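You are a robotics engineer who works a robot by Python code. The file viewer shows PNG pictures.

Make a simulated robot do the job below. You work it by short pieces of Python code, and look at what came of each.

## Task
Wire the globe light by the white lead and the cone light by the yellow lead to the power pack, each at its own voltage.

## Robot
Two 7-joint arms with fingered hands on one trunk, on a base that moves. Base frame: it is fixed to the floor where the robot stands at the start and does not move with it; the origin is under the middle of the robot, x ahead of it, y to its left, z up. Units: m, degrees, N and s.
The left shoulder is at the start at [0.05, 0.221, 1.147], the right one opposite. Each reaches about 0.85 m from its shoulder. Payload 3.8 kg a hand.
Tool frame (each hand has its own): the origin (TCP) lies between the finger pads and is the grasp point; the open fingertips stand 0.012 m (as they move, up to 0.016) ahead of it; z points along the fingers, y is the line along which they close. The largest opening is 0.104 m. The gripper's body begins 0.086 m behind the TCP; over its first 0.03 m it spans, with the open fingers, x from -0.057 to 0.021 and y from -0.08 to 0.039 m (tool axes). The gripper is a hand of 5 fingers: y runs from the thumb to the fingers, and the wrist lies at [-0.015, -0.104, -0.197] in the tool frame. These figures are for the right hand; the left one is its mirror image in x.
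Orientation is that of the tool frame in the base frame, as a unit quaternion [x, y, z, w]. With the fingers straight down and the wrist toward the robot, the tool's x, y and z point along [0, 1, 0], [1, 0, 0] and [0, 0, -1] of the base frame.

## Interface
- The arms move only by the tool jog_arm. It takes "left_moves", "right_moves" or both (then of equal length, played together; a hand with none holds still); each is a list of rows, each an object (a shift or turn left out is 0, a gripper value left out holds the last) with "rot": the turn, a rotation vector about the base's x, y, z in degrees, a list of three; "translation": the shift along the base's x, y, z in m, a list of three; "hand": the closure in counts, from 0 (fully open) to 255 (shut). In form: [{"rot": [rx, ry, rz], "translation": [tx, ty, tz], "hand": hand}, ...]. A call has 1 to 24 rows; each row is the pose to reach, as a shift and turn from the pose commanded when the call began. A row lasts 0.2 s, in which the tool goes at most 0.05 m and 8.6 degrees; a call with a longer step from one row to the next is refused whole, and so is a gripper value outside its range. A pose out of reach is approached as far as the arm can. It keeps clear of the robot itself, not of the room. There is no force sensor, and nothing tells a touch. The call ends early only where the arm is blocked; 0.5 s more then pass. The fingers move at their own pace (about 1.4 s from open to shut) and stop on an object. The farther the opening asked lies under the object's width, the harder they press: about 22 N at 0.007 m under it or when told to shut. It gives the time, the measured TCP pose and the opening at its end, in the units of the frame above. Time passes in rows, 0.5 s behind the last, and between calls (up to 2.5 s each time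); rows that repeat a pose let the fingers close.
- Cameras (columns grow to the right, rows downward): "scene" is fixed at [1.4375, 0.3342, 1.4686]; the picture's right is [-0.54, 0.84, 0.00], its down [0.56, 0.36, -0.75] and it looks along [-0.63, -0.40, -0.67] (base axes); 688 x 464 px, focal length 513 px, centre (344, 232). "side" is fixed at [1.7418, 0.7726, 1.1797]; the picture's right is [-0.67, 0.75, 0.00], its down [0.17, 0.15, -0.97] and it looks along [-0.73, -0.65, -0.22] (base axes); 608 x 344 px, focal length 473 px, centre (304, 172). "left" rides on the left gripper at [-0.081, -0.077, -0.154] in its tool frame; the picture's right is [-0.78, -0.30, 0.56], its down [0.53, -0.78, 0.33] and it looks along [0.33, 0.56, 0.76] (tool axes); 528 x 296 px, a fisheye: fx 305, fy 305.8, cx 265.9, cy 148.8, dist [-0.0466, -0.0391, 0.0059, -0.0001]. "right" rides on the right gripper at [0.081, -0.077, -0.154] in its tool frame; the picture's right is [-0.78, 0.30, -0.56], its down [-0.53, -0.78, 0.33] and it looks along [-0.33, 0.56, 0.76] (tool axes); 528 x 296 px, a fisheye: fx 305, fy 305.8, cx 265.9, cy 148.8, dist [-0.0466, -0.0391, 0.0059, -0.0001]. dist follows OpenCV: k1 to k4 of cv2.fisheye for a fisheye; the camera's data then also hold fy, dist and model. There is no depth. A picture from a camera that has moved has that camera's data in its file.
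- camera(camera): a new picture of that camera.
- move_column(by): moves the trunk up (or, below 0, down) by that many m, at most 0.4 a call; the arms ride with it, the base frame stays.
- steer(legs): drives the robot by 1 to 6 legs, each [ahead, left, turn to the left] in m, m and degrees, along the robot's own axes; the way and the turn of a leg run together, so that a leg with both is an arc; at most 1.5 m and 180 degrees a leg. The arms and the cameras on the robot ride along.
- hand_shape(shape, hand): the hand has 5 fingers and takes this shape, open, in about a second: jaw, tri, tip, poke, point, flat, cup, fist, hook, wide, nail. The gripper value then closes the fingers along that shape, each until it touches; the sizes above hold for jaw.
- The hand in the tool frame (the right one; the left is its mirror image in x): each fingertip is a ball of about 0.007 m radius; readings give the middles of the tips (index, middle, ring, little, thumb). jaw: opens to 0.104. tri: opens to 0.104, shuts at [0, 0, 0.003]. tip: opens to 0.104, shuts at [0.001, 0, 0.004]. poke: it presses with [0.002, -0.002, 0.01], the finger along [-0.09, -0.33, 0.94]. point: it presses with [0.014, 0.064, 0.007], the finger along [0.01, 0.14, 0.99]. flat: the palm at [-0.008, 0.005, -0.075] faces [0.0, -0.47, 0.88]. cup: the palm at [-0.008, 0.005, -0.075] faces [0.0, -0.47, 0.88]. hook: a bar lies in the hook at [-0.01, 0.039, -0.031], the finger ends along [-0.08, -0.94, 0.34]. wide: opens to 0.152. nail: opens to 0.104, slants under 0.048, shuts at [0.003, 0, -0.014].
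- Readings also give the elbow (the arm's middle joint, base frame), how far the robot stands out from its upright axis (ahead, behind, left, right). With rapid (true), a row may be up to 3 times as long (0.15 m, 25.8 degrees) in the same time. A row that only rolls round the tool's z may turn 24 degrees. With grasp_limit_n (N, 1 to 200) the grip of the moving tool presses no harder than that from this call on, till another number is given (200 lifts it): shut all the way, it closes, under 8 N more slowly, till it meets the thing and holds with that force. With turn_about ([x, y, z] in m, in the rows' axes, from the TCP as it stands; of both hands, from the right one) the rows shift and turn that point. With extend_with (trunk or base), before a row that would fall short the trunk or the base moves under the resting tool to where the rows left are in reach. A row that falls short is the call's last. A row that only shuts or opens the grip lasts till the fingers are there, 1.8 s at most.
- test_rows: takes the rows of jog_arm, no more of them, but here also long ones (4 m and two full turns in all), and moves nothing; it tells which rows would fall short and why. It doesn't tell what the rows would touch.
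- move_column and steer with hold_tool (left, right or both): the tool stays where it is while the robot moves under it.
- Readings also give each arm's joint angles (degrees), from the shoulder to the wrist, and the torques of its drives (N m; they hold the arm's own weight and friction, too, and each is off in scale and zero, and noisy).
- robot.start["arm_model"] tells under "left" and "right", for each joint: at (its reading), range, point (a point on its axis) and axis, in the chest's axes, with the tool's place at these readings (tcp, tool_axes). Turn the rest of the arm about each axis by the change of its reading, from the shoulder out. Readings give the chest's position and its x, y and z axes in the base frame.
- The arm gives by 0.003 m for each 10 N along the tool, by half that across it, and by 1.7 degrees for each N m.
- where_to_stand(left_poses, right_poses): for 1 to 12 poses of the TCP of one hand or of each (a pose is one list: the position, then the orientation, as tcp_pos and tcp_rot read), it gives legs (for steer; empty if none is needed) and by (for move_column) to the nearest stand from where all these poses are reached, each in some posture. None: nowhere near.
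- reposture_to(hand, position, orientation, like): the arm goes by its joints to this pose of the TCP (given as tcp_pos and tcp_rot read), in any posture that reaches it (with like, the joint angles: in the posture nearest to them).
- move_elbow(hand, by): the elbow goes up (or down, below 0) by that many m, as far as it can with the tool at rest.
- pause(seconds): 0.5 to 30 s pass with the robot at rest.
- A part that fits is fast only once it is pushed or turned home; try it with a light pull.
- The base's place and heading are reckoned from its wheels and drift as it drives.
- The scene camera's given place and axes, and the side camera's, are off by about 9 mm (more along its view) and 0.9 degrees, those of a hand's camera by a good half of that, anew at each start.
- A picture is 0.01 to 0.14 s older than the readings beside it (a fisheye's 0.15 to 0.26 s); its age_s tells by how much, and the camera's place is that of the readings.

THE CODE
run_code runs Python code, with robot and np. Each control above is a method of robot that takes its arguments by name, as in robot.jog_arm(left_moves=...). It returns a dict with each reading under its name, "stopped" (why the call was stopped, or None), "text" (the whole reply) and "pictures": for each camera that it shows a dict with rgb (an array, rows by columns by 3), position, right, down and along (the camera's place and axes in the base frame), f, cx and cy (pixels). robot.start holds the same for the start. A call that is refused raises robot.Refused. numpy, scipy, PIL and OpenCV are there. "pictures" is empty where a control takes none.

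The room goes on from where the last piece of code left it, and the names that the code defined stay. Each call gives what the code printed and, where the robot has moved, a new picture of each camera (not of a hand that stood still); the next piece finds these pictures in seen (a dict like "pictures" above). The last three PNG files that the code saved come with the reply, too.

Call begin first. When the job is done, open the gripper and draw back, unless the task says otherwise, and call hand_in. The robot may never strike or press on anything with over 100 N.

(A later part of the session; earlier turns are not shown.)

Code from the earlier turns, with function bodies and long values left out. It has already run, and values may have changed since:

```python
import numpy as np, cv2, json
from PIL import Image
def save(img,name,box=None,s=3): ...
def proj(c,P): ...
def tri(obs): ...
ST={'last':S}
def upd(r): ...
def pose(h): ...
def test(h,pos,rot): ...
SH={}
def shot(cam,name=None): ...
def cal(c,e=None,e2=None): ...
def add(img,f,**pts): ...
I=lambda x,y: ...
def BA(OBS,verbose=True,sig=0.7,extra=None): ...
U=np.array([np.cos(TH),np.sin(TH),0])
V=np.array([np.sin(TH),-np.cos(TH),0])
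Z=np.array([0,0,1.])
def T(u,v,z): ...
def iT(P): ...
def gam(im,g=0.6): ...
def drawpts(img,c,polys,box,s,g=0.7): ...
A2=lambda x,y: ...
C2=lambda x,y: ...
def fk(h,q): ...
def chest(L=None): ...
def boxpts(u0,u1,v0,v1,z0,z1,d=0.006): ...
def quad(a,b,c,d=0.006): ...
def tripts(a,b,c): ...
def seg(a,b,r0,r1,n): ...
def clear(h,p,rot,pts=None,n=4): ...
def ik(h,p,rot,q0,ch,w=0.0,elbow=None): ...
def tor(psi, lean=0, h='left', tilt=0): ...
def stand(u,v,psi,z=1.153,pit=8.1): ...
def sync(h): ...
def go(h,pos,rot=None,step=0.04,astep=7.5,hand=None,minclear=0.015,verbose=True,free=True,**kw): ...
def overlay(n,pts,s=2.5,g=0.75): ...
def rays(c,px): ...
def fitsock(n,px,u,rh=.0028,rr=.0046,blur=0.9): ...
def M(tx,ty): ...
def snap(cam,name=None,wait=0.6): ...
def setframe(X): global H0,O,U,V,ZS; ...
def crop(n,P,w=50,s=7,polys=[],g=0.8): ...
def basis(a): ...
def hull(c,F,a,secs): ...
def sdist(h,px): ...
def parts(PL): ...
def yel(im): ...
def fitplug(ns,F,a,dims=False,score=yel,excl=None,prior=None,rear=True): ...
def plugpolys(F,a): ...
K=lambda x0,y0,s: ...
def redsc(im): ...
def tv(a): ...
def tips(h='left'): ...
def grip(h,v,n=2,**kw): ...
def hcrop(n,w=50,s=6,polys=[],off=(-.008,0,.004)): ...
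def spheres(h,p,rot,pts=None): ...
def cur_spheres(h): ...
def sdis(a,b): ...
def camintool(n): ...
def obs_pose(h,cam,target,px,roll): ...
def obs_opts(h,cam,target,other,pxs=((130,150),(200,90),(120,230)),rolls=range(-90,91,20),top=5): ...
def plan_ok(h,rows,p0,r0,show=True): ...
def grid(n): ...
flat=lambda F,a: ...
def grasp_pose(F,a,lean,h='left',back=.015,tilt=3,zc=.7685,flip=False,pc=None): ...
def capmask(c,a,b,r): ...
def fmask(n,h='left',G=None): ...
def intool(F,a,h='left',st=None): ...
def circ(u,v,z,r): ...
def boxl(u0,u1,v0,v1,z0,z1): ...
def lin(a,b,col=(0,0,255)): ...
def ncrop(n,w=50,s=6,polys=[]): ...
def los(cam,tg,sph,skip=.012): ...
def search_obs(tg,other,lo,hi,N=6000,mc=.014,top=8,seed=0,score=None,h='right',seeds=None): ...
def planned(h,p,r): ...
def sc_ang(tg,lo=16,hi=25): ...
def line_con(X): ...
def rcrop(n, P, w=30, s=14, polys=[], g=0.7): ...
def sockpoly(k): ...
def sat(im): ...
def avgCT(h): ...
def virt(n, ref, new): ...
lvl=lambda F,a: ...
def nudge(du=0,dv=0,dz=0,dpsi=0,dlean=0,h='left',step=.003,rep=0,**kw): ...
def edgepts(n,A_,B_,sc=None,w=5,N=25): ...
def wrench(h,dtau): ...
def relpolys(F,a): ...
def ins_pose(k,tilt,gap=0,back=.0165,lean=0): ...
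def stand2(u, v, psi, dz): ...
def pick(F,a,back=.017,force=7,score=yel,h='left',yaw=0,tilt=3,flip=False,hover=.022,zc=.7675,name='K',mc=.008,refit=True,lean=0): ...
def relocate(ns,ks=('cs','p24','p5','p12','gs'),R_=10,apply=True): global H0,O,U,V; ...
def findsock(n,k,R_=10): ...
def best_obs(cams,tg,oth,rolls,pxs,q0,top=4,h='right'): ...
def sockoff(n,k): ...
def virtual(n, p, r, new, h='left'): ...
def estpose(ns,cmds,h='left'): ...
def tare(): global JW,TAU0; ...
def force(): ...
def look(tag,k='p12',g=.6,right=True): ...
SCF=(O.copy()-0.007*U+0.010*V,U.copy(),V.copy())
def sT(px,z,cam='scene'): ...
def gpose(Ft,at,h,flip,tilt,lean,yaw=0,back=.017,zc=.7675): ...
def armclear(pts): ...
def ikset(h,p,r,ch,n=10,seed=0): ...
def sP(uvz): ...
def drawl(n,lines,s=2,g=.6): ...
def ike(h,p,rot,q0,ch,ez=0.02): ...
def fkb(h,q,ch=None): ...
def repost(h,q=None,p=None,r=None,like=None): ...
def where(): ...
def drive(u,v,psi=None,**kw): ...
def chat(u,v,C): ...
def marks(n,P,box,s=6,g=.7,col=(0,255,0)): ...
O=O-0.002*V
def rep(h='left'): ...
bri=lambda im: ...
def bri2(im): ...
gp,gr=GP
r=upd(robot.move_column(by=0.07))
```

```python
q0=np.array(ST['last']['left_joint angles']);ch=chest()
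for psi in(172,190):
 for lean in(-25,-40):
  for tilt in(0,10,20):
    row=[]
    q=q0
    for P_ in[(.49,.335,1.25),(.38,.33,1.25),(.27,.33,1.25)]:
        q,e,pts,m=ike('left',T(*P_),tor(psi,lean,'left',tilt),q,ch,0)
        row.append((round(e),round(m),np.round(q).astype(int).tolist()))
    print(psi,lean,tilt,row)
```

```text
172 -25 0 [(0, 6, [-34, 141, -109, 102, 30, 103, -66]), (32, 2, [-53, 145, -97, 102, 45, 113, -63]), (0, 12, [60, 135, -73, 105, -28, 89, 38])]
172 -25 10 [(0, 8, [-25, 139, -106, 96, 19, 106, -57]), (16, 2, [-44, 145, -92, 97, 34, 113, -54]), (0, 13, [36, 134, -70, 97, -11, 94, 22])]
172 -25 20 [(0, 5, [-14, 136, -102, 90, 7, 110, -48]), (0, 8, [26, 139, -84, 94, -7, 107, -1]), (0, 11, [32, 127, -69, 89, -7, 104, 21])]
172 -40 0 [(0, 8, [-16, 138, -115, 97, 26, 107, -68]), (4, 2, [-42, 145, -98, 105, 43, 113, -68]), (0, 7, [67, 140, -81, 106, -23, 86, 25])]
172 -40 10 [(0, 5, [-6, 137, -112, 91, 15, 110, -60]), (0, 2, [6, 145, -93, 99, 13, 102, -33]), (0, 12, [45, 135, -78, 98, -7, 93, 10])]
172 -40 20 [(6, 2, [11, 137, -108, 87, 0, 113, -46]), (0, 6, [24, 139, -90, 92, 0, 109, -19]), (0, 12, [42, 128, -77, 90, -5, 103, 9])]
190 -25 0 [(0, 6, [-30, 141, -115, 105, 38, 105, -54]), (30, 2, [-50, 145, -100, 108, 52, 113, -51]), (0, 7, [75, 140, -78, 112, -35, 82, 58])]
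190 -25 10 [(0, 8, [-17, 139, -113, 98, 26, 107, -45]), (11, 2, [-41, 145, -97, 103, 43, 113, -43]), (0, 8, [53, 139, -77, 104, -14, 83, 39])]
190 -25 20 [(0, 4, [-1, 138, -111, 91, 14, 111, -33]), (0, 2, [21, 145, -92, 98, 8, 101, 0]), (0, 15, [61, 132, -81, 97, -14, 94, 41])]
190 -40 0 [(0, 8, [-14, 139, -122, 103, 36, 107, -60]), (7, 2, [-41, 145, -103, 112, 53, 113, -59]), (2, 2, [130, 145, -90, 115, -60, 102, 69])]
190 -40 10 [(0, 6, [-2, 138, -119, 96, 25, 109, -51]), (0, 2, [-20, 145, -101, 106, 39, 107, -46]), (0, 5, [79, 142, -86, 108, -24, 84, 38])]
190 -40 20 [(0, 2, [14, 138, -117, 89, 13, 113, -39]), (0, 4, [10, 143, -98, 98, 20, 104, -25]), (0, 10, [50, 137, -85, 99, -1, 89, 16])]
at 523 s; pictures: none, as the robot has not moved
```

```python
u_,v_,ps_=where()
drive(u_,v_-.075,None,hold_tool='left');rep();print(ST['last']['left_finger_gap'])
q=np.array(ST['last']['left_joint angles']);ch=chest()
for P_ in[(.49,.315,1.25),(.38,.31,1.25),(.27,.31,1.25)]:
    q,e,pts,m=ike('left',T(*P_),tor(175,-22,'left',4),q,ch,0);print(round(e),round(m),np.round(q))
go('left',T(.49,.325,1.205),tor(174,-18,'left',6),step=.008,astep=2,minclear=.015);snap('left','W15');rep();print(ST['last']['left_finger_gap'])
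save(np.hstack([ncrop(n) for n in('W14','W15')]),'b.png',None,1)
```

```text
[[-0.0028972709690889484, -0.07494401791291719, 0]] (np.float64(0.4226385404278304), np.float64(-0.2600661184864947), np.float64(-87.78609715122528)) None []
TCP [0.4899 0.3461 1.1608] elbow [0.4212 0.2181 1.5203] J [ -5. 125. -97.  75.   3.  98. -24.] [(0.056, 'wrist', 'wall'), (0.075, 'fore', 'wall'), (0.093, 'flange', 'wall'), (0.137, 'cam', 'wall')]
0.0067
0 9 [ -15.  138. -108.   86.   20.  105.  -45.]
0 2 [-38. 145. -94.  92.  36. 109. -42.]
0 12 [ 22. 135. -68.  89.  -5.  92.  17.]
left uvz [0.4895 0.324  1.2056] err [-0.5 -1.   0.6] deg 0.32 gap 0.0067 J [   0.  134. -103.   83.    7.   98.  -30.]
TCP [0.4895 0.3243 1.2053] elbow [0.4378 0.1887 1.5622] J [   0.  134. -103.   83.    7.   98.  -30.] [(0.1, 'wrist', 'wall'), (0.119, 'fore', 'wall'), (0.132, 'flange', 'wall'), (0.178, 'cam', 'wall')]
0.0067
W14 box 222 142 s 6
W15 box 219 142 s 6
at 529 s; pictures: scene, right, left, side, b.png
```

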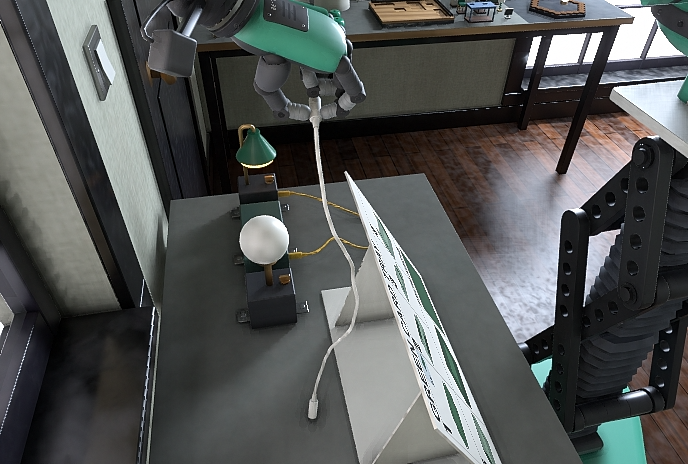

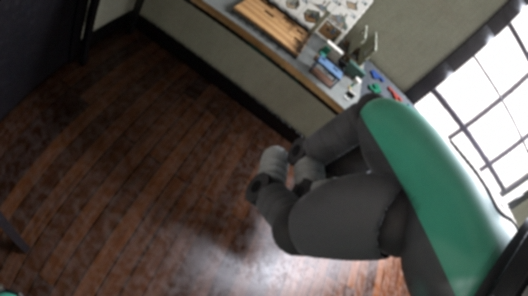

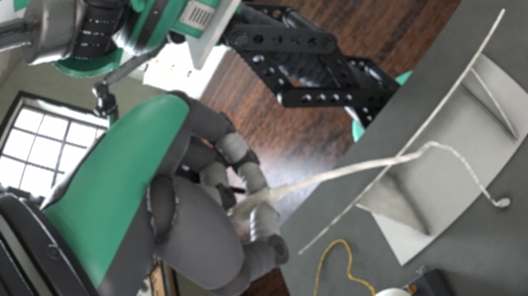

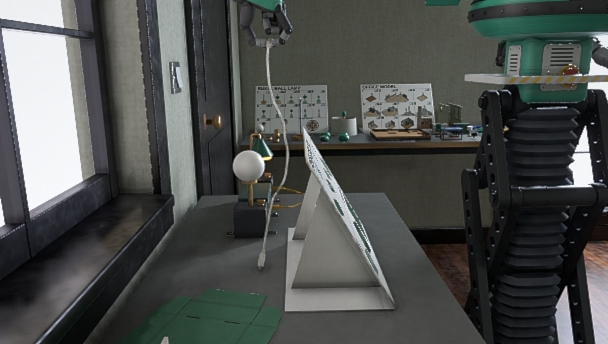

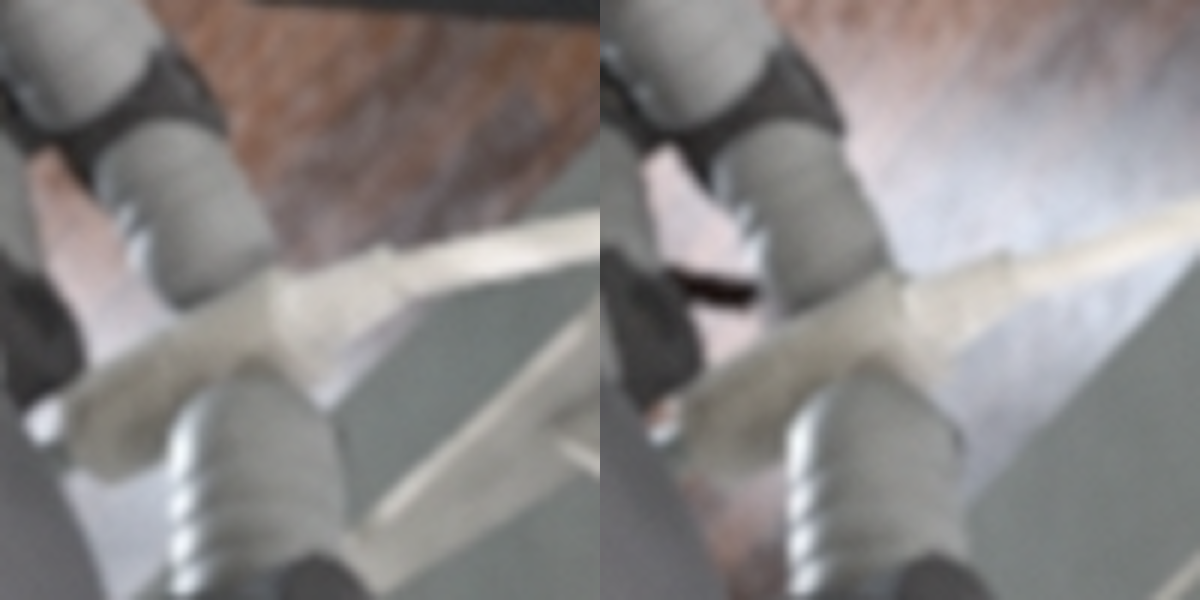

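```python
shot('scene','s3');shot('side','d3')
def siT(P):P=np.asarray(P)-SCF[0];return np.array([P@SCF[1],P@SCF[2],P[2]])
def tri2(ps,pd,ns='s3',nd='d3'):
    P,e=tri([(cal(SH[ns]),ps),(cal(SH[nd]),pd)]);return siT(P),e
print(tri2((312,419),(260,269)),tri2((314,399),(263,253)),tri2((357,297),(288,152)),tri2((316,115),(269,45)))
save(SH['s3']['rgb'],'a.png',(270,250,390,440),5);save(SH['d3']['rgb'],'b.png',(220,100,340,290),5)
```

```text
(array([0.5826, 0.3561, 0.7655]), [array([ 0.3, -0.1]), array([-0.3,  0.1])]) (array([0.5682, 0.3498, 0.7946]), [array([ 0.3, -0.1]), array([-0.2,  0. ])]) (array([0.5719, 0.2922, 1.0079]), [array([-0.7,  0.3]), array([ 0.4, -0.1])]) (array([0.501 , 0.3254, 1.2153]), [array([-2.2,  0.9]), array([ 1.1, -0.4])])
at 529 s; pictures: a.png, b.png
```

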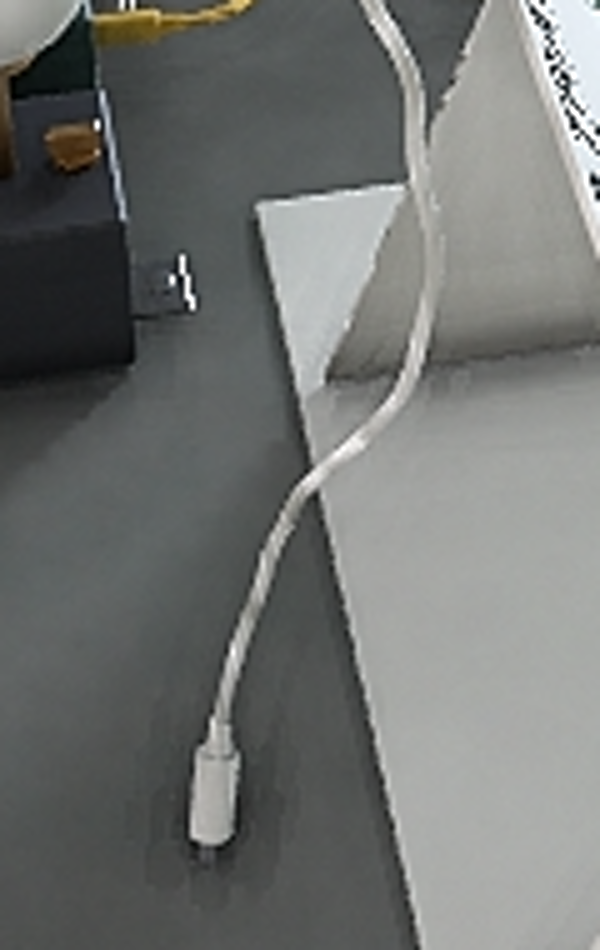

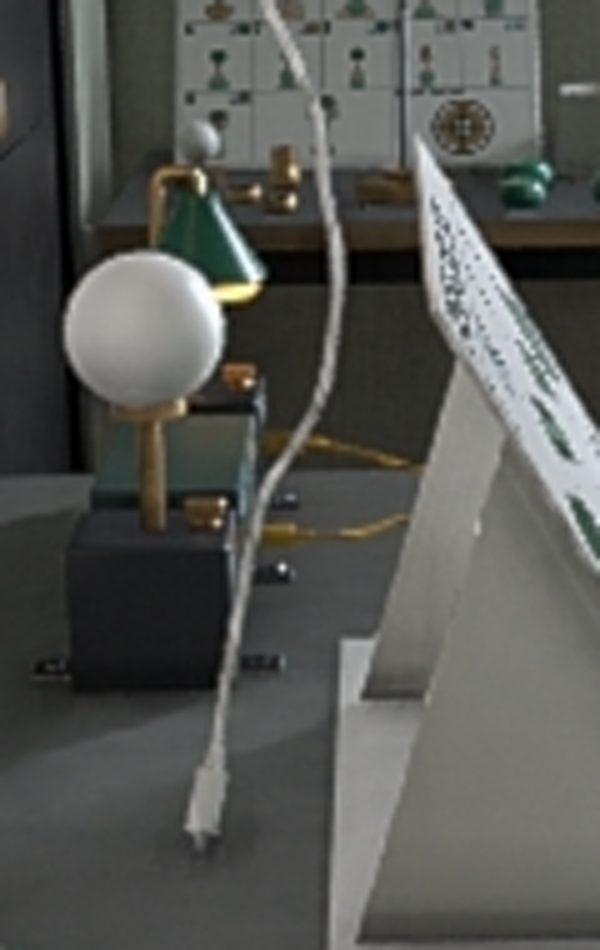

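```python
go('left',T(.48,.318,1.228),tor(175,-22,'left',6),step=.006,astep=2,minclear=.015)
go('left',T(.40,.316,1.228),tor(175,-22,'left',8),step=.008,astep=2,minclear=.015);robot.pause(seconds=1.5);snap('left','W16');rep();print(ST['last']['left_finger_gap'])
shot('scene','s3');shot('side','d3')
a_=cv2.resize(SH['s3']['rgb'][220:410,250:370],None,fx=5,fy=5,interpolation=cv2.INTER_CUBIC);b_=cv2.resize(SH['d3']['rgb'][100:290,220:340],None,fx=5,fy=5,interpolation=cv2.INTER_CUBIC)
Image.fromarray(np.hstack([a_,b_])).save('a.png');save(ncrop('W16'),'b.png',None,1)
```

```text
left uvz [0.4798 0.3185 1.2282] err [-0.2  0.5  0.2] deg 0.07 gap 0.0067 J [   2.  138. -104.   84.    8.  101.  -31.]
left uvz [0.4003 0.316  1.2288] err [0.3 0.  0.8] deg 0.33 gap 0.0067 J [ -4. 139. -90.  87.  12. 100. -22.]
TCP [0.4004 0.3162 1.2284] elbow [0.418  0.1757 1.578 ] J [ -4. 139. -90.  87.  12. 101. -22.] [(0.079, 'wrist', 'wall'), (0.098, 'fore', 'wall'), (0.117, 'flange', 'wall'), (0.15, 'cam', 'wall')]
0.0067
W16 box 218 143 s 6
at 536 s; pictures: scene, left, side, a.png, b.png
```

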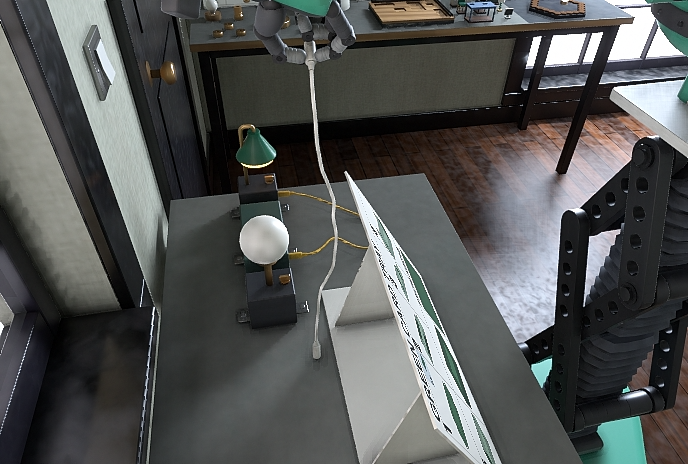

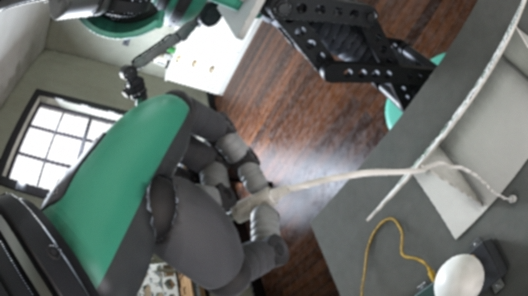

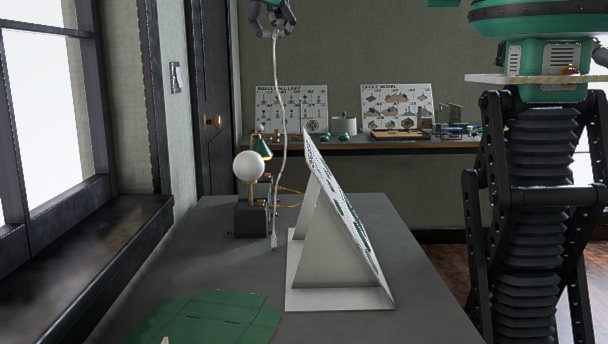

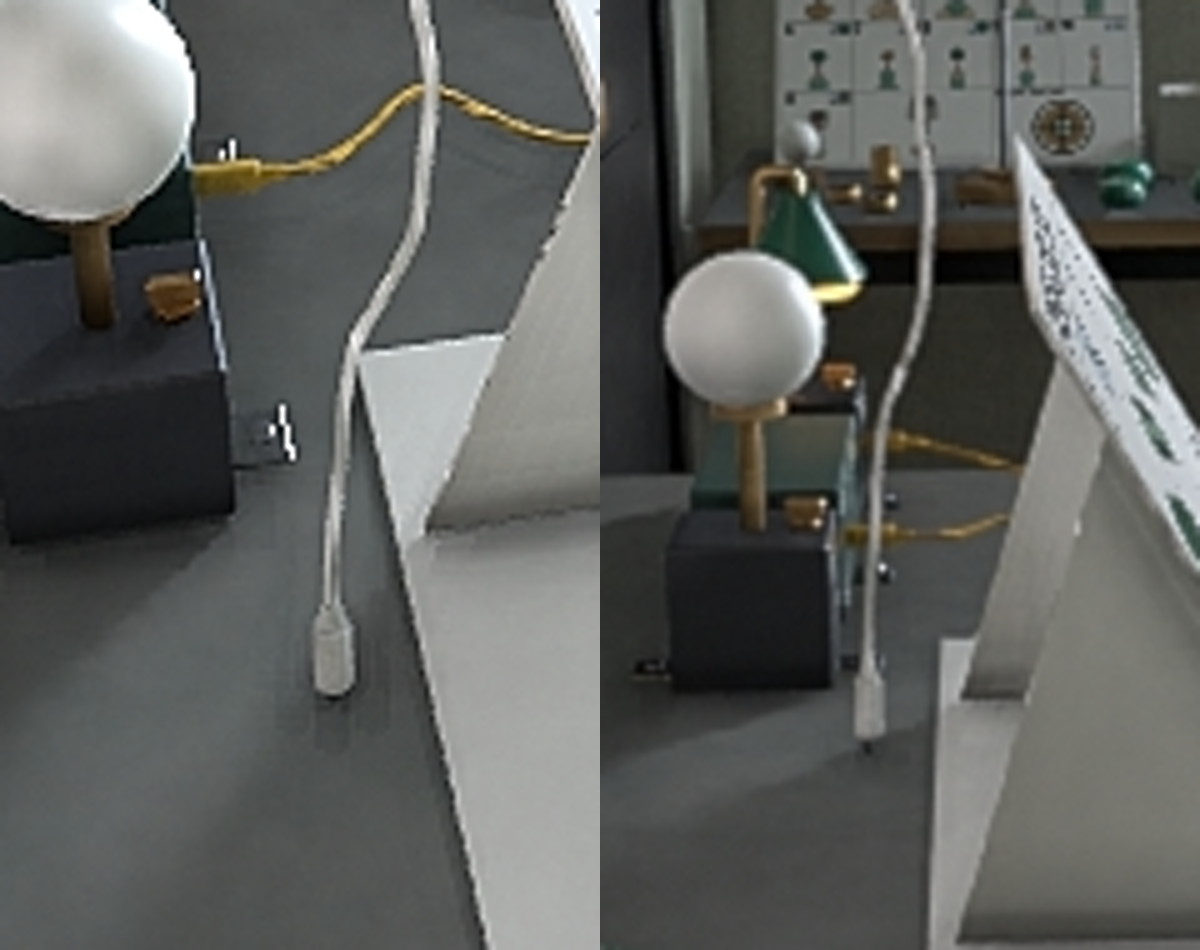

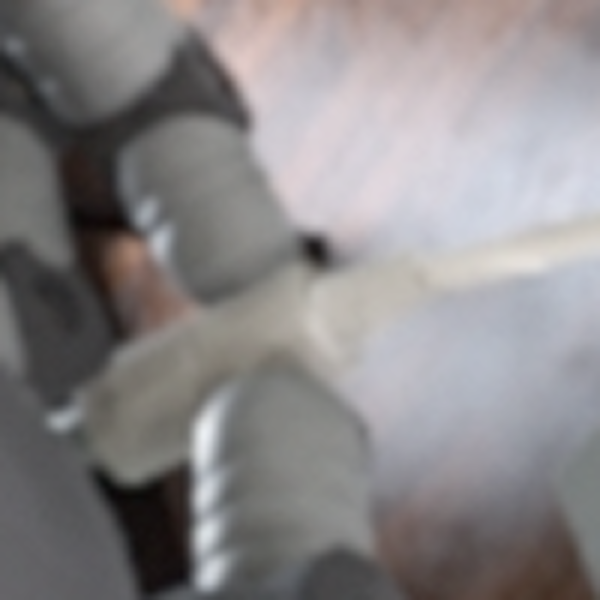

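```python
go('left',T(.32,.312,1.232),tor(175,-22,'left',8),step=.008,astep=2,minclear=.015)
go('left',T(.255,.305,1.25),tor(175,-22,'left',8),step=.007,astep=2,minclear=.015);robot.pause(seconds=1.5);snap('left','W17');rep();print(ST['last']['left_finger_gap'])
shot('scene','s3');shot('side','d3')
def topview(n,z=.763,u0=-.05,u1=.55,v0=-.05,v1=.5,s=1600,frame=None,g=.7):
    uu,vv=np.meshgrid(np.arange(u1,u0,-1/s),np.arange(v1,v0,-1/s));c=cal(SH[n]);O_,U_,V_=frame or (O,U,V)
    P=O_+uu[...,None]*U_+vv[...,None]*V_+z*Z;px=np.array(proj(c,P.reshape(-1,3))).reshape(*uu.shape,2).astype(np.float32)
    im=cv2.remap((255*(SH[n]['rgb']/255.)**g).astype(np.uint8),px[...,0],px[...,1],cv2.INTER_CUBIC)
    for u in np.arange(0,u1,.1):
        for v in np.arange(0,v1,.1):
            q=(int((u1-u)*s),int((v1-v)*s));cv2.drawMarker(im,q,(255,0,0),cv2.MARKER_CROSS,8,1);cv2.putText(im,'%.1f,%.1f'%(u,v),(q[0]+4,q[1]-4),0,.35,(255,80,80),1)
    return im
Image.fromarray(np.hstack([topview('Y0',frame=(O-.006*V,U,V),s=1300),topview('W17',s=1300)])).save('a.png')
```

```text
left uvz [0.3203 0.3117 1.2335] err [ 0.3 -0.3  1.5] deg 0.39 gap 0.0067 J [ -8. 140. -78.  87.  17.  99. -12.]
left uvz [0.2556 0.3044 1.2507] err [ 0.6 -0.6  0.7] deg 0.37 gap 0.0067 J [  0. 138. -66.  85.  12.  97.   5.]
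TCP [0.2559 0.3044 1.2506] elbow [0.4185 0.175  1.5769] J [  0. 138. -66.  85.  12.  97.   5.] [(0.096, 'wrist', 'wall'), (0.116, 'fore', 'wall'), (0.135, 'flange', 'wall'), (0.143, 'cam', 'wall')]
0.0067
at 544 s; pictures: scene, left, side, a.png
```

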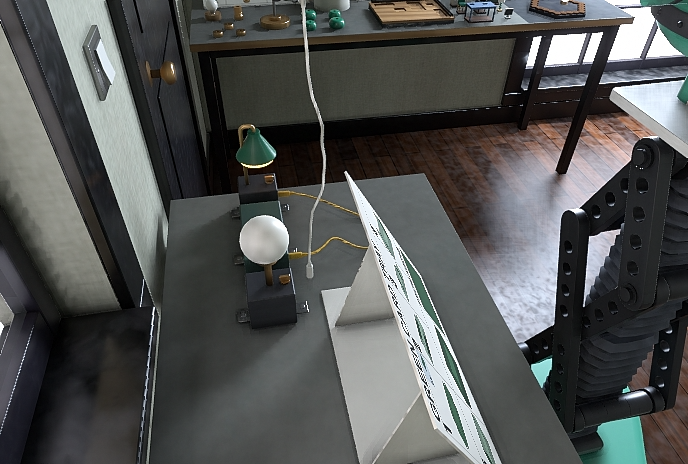

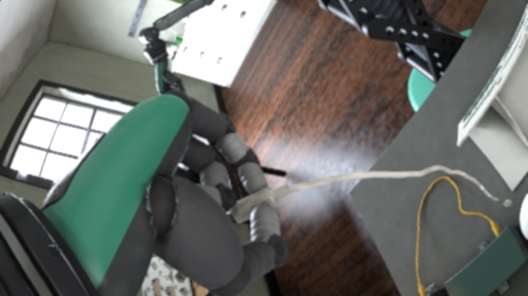

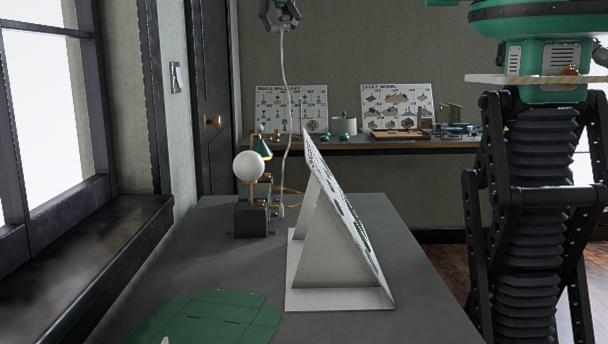

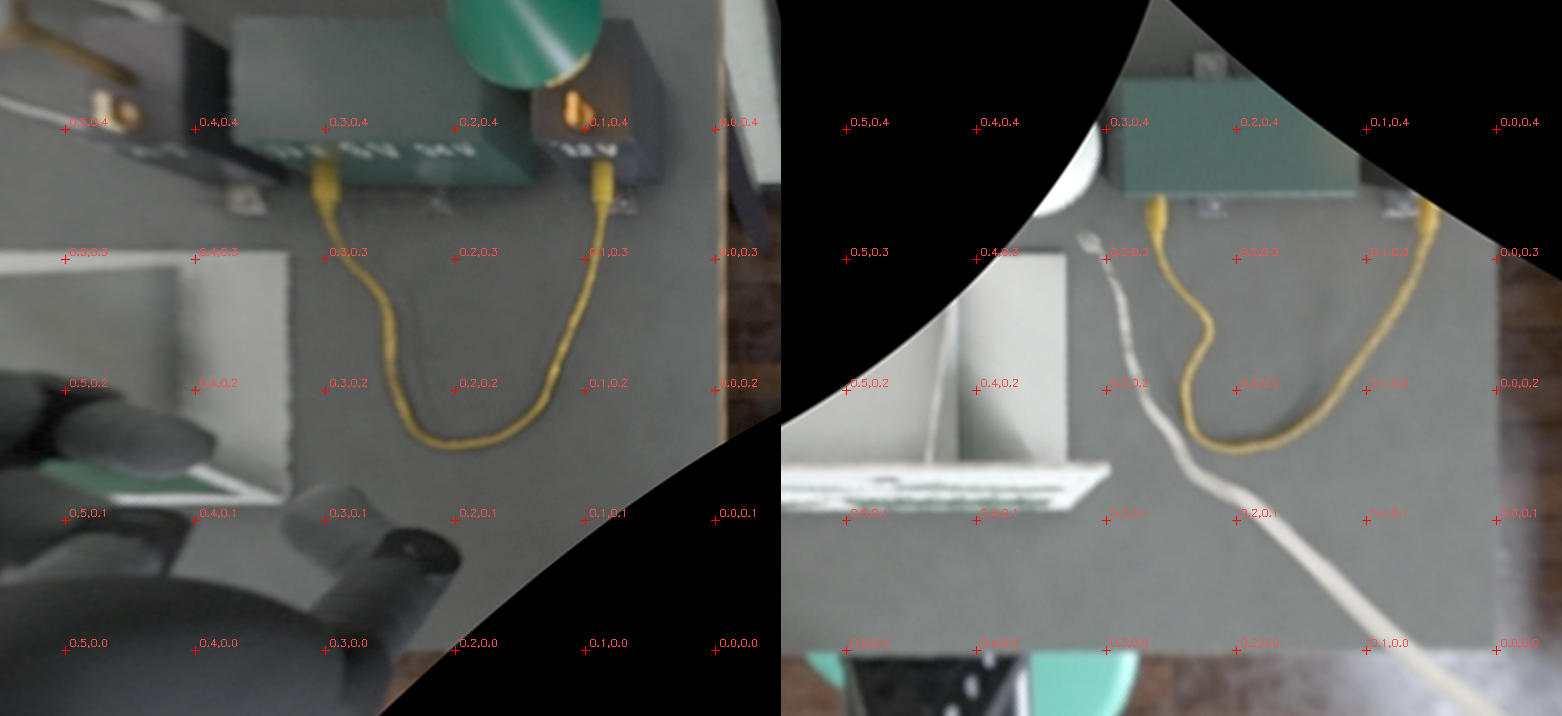

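```python
go('left',T(.235,.285,1.215),tor(175,-22,'left',8),step=.006,astep=2,minclear=.015)
go('left',T(.23,.19,1.175),tor(178,-22,'left',6),step=.008,astep=2,minclear=.015);snap('left','W18');rep();print(ST['last']['left_finger_gap'])
shot('scene','s3');shot('side','d3')
a_=cv2.resize(SH['s3']['rgb'][170:340,250:400],None,fx=5,fy=5,interpolation=cv2.INTER_CUBIC)
Image.fromarray(a_).save('a.png');Image.fromarray(topview('W18',s=1300)).save('b.png')
```

```text
left uvz [0.2354 0.285  1.2163] err [0.4 0.  1.3] deg 0.37 gap 0.0067 J [ -1. 136. -63.  90.  12.  90.   5.]
left uvz [0.2291 0.1896 1.1731] err [-0.9 -0.4 -1.9] deg 0.33 gap 0.0067 J [ 13. 140. -65. 115.   6.  67.  13.]
TCP [0.2298 0.1905 1.1756] elbow [0.4624 0.1654 1.5843] J [ 13. 140. -65. 115.   6.  67.  14.] [(0.183, 'thumb', 'board'), (0.203, 'idx', 'board'), (0.208, 'curl', 'board'), (0.219, 'palm', 'board')]
0.0067
at 551 s; pictures: scene, left, side, a.png, b.png
```

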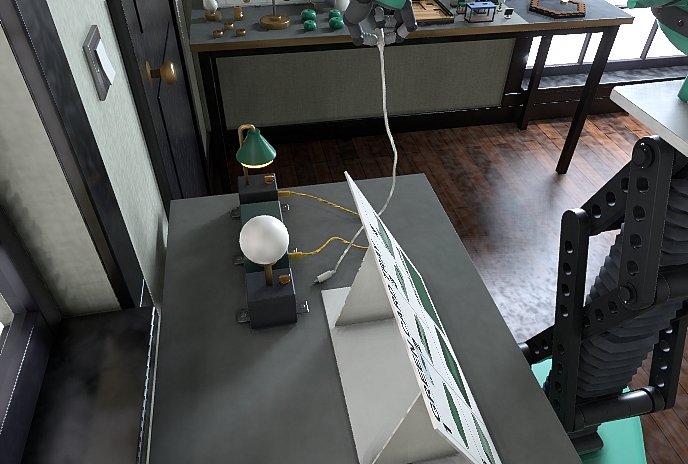

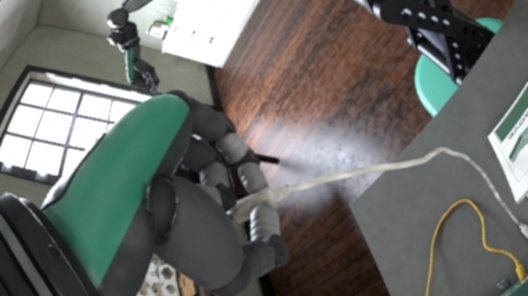

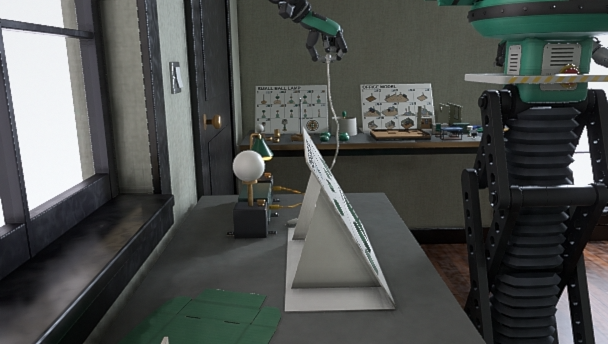

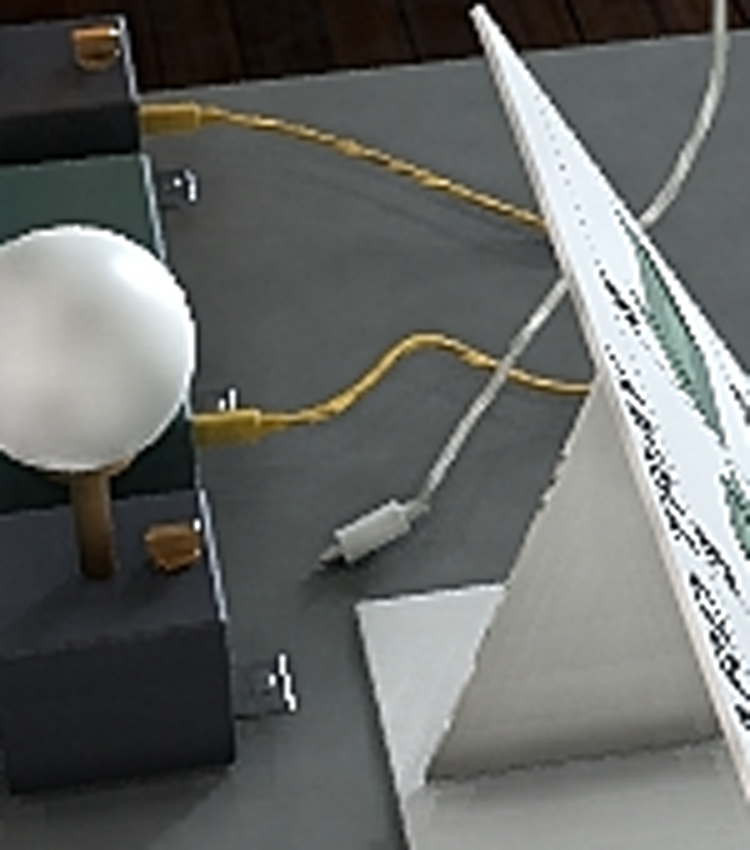

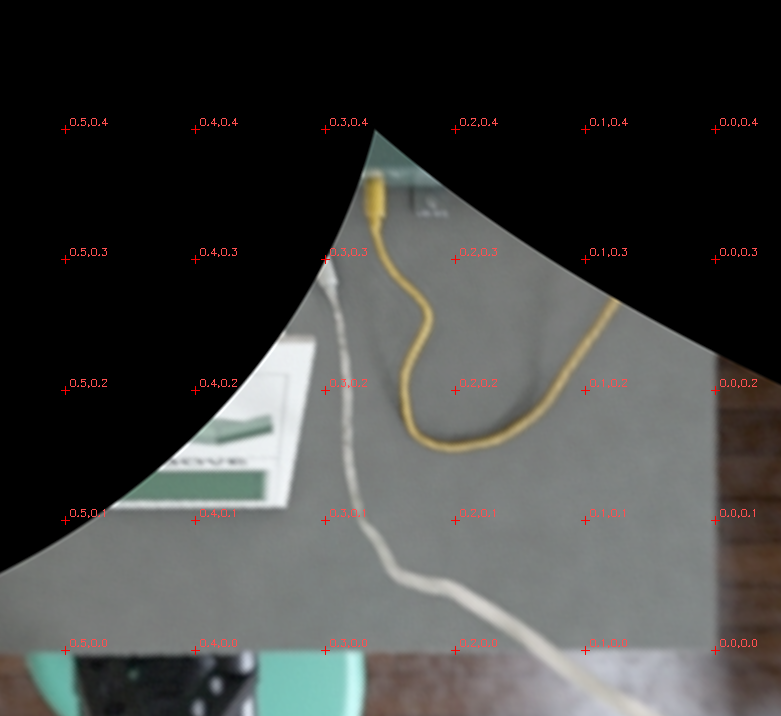

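```python
u_,v_,ps_=where()
drive(u_-.02,v_-.09,None,hold_tool='left');rep()
go('left',T(.22,.085,1.15),tor(180,-22,'left',4),step=.008,astep=2,minclear=.015)
go('left',T(.215,.045,1.07),tor(180,-20,'left',4),step=.008,astep=2,minclear=.015)
snap('left','W19');rep();print(ST['last']['left_finger_gap'])
shot('scene','s3');shot('side','d3')
a_=cv2.resize(SH['s3']['rgb'][150:320,270:460],None,fx=5,fy=5,interpolation=cv2.INTER_CUBIC)
Image.fromarray(a_).save('a.png');Image.fromarray(topview('W19',s=1300)).save('b.png')
```

```text
[[0.016508346280537996, -0.0907054270872576, 0]] (np.float64(0.40423992218788657), np.float64(-0.35121424434139537), np.float64(-87.4860971512253)) None []
TCP [0.2309 0.1914 1.175 ] elbow [0.4369 0.1047 1.5527] J [ 12. 132. -69.  95.   3.  80.  10.] [(0.182, 'thumb', 'board'), (0.202, 'idx', 'board'), (0.207, 'curl', 'board'), (0.218, 'palm', 'board')]
left uvz [0.2204 0.0849 1.149 ] err [ 0.4 -0.1 -1. ] deg 0.29 gap 0.0067 J [ 15. 140. -68. 121.   5.  59.  12.]
left uvz [0.2149 0.0433 1.0706] err [-0.1 -1.7  0.6] deg 0.3 gap 0.0067 J [ 10. 128. -67. 124.   3.  44.  12.]
TCP [0.2149 0.0432 1.0707] elbow [0.4267 0.116  1.5391] J [ 10. 128. -67. 124.   3.  44.  12.] [(0.185, 'cam', 'board'), (0.202, 'wrist', 'board'), (0.206, 'flange', 'board'), (0.208, 'thumb', 'board')]
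0.0067
at 561 s; pictures: scene, right, left, side, a.png, b.png
```

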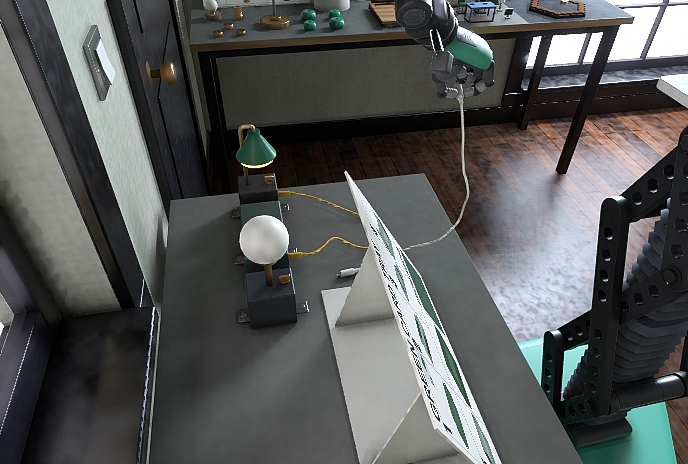

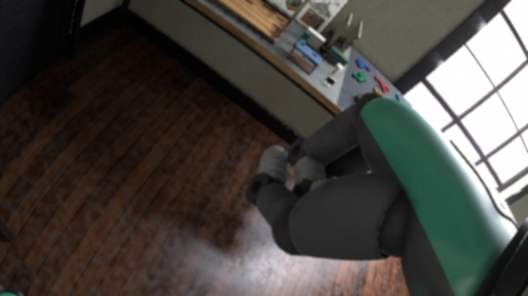

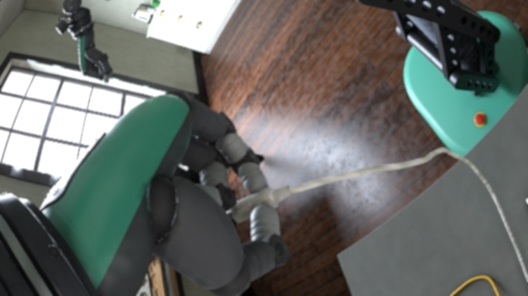

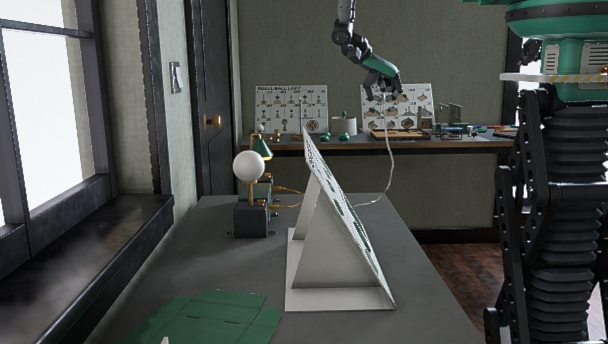

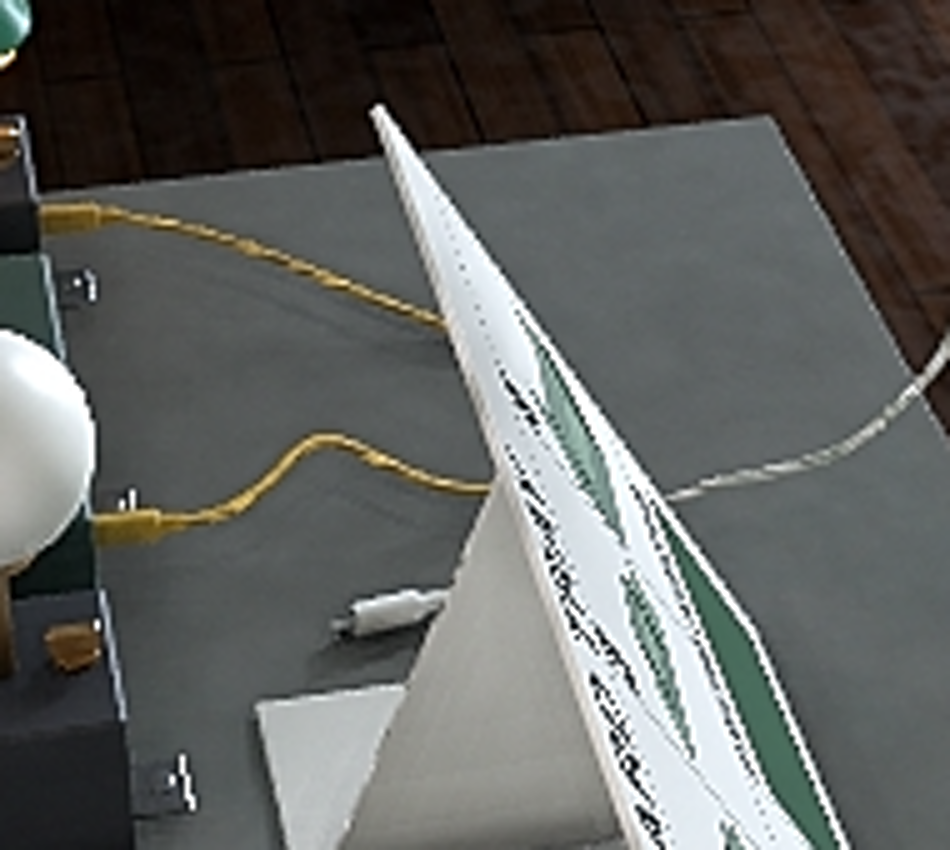

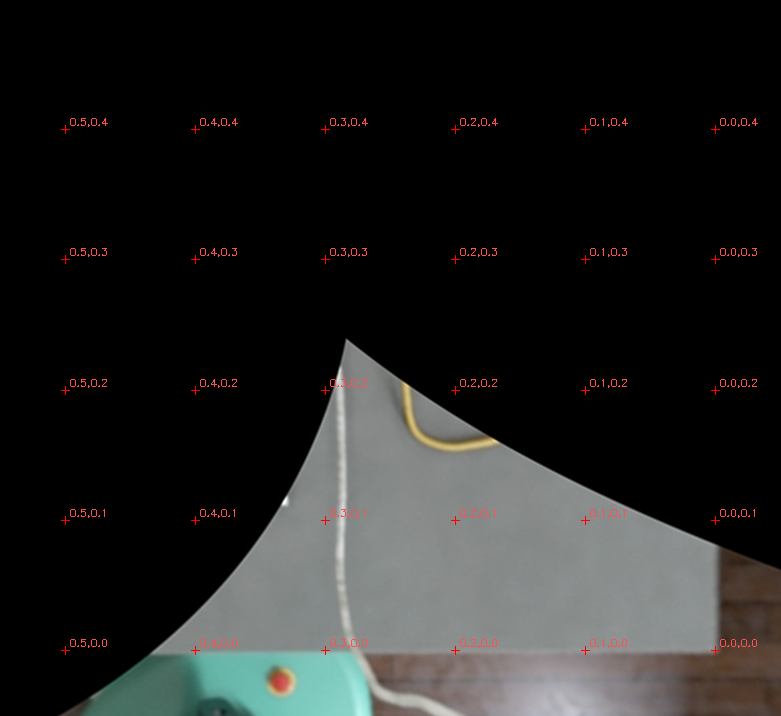

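```python
go('left',T(.15,.075,1.02),tor(192,-20,'left',4),step=.008,astep=2,minclear=.015);rep()
r=upd(robot.move_column(by=-0.07));sync('left');sync('right');rep()
go('left',T(.11,.11,.93),tor(205,-18,'left',4),step=.008,astep=2,minclear=.015)
r=upd(robot.move_column(by=-0.065));sync('left');sync('right');rep()
snap('left','W20');print(ST['last']['left_finger_gap'])
Image.fromarray(topview('W20',s=1300)).save('b.png');save(ncrop('W20'),'a.png',None,1)
```

```text
left uvz [0.15   0.0742 1.0211] err [-0.  -0.8  1.1] deg 0.24 gap 0.0067 J [  4. 114. -59. 112.   4.  37.  21.]
TCP [0.15   0.0742 1.0211] elbow [0.4044 0.1474 1.4777] J [  4. 114. -59. 112.   4.  37.  21.] [(0.151, 'cam', 'board'), (0.169, 'wrist', 'board'), (0.181, 'flange', 'board'), (0.19, 'fore', 'board')]
TCP [0.1493 0.073  0.9501] elbow [0.4031 0.1465 1.4083] J [  7. 114. -61. 112.   4.  37.  21.] [(0.115, 'cam', 'board'), (0.121, 'wrist', 'board'), (0.141, 'fore', 'board'), (0.143, 'flange', 'board')]
left uvz [0.1099 0.1109 0.9305] err [-0.1  0.9  0.5] deg 0.5 gap 0.0067 J [  4. 108. -56. 104.   6.  32.  30.]
TCP [0.1102 0.1107 0.8648] elbow [0.3866 0.1533 1.3173] J [  7. 110. -59. 106.   8.  32.  28.] [(0.09, 'cam', 'board'), (0.095, 'wrist', 'board'), (0.108, 'fore', 'board'), (0.125, 'flange', 'board')]
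0.0067
W20 box 221 140 s 6
at 569 s; pictures: scene, right, left, side, b.png, a.png
```

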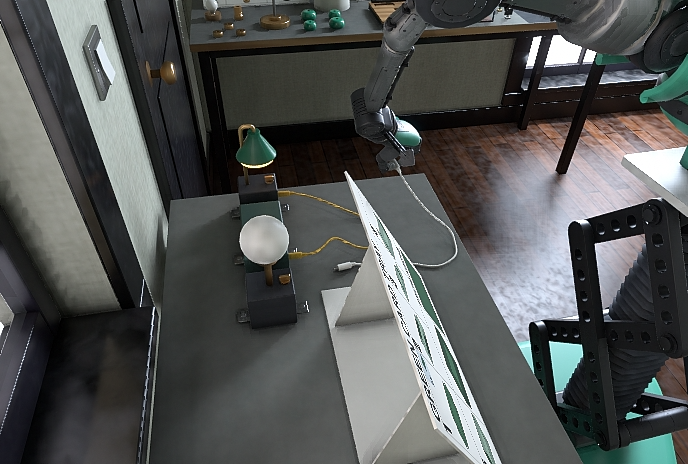

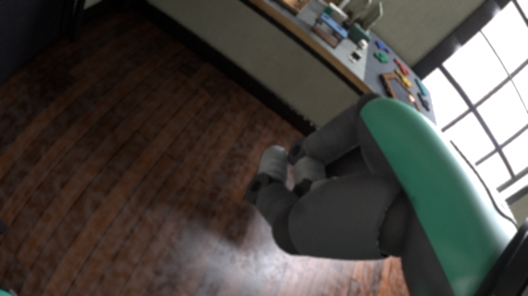

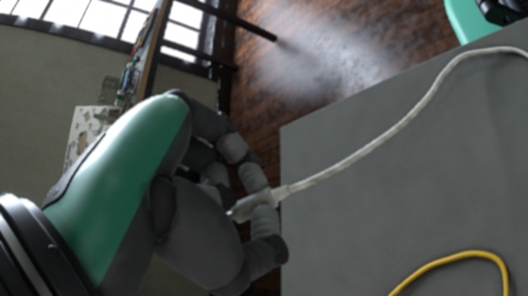

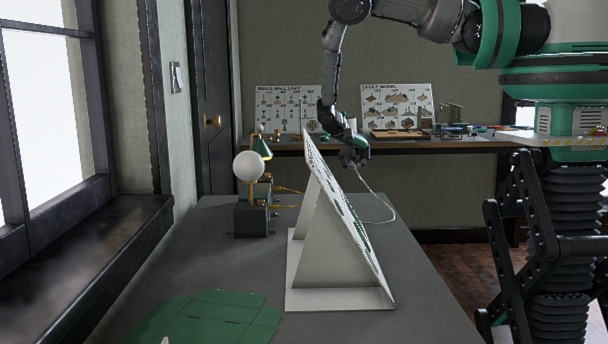

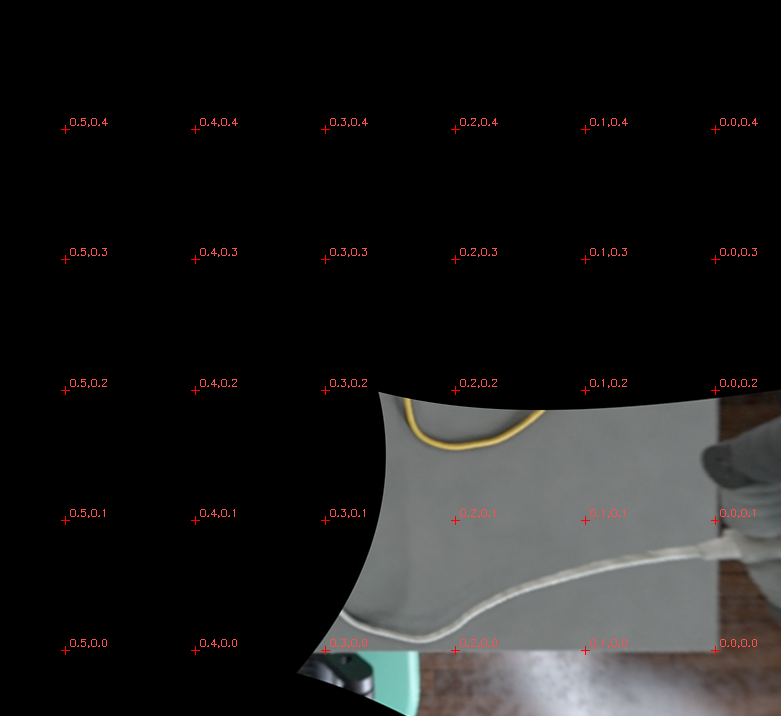

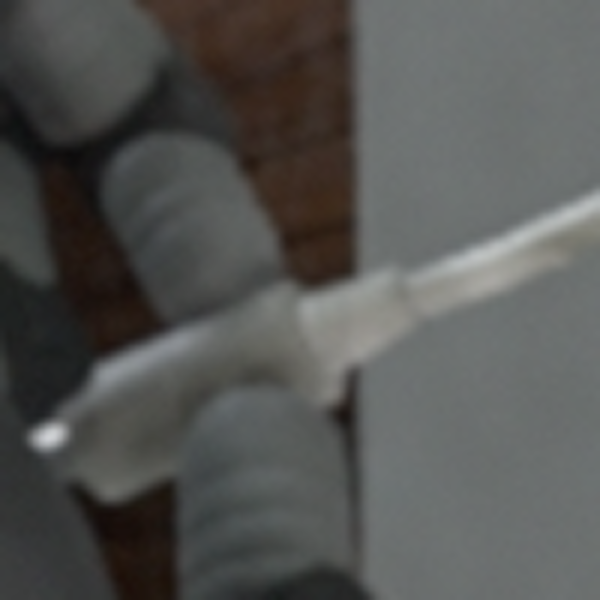

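```python
go('left',T(.08,.14,.80),tor(220,-6,'left',3),step=.008,astep=2,minclear=.012);rep()
go('left',T(.078,.143,.768),tor(222,0,'left',3),step=.005,astep=2,minclear=None);snap('left','W21');tare()
go('left',T(.078,.143,.7565),tor(222,0,'left',3),step=.003,astep=2,minclear=None);snap('left','W22');print(force(),tips('left'))
save(np.hstack([ncrop(n) for n in('W21','W22')]),'a.png',None,1)
```

```text
left uvz [0.0808 0.141  0.8006] err [0.8 1.  0.6] deg 0.63 gap 0.0067 J [ -7.  93. -38.  87. -15.  33.  63.]
TCP [0.0808 0.141  0.8006] elbow [0.3747 0.1632 1.2323] J [ -7.  93. -38.  87. -15.  33.  63.] [(0.09, 'fore', 'board'), (0.11, 'cam', 'board'), (0.11, 'wrist', 'cone'), (0.119, 'flange', 'cone')]
left uvz [0.0775 0.142  0.7682] err [-0.5 -1.   0.2] deg 0.4 gap 0.0067 J [ -1.  81. -36.  77. -34.  42.  77.]
left uvz [0.0768 0.1425 0.7555] err [-1.2 -0.5 -1. ] deg 0.21 gap 0.0067 J [  1.  78. -37.  74. -36.  43.  78.]
[ 0.1 -0.1 -0.5] (array([[-0.0044,  0.0092, -0.0131],
       [-0.0027, -0.014 , -0.0151]]), array([[0.0742, 0.1331, 0.7693],
       [0.0885, 0.1515, 0.7701]]))
W21 box 220 142 s 6
W22 box 219 143 s 6
at 576 s; pictures: scene, left, side, a.png
```

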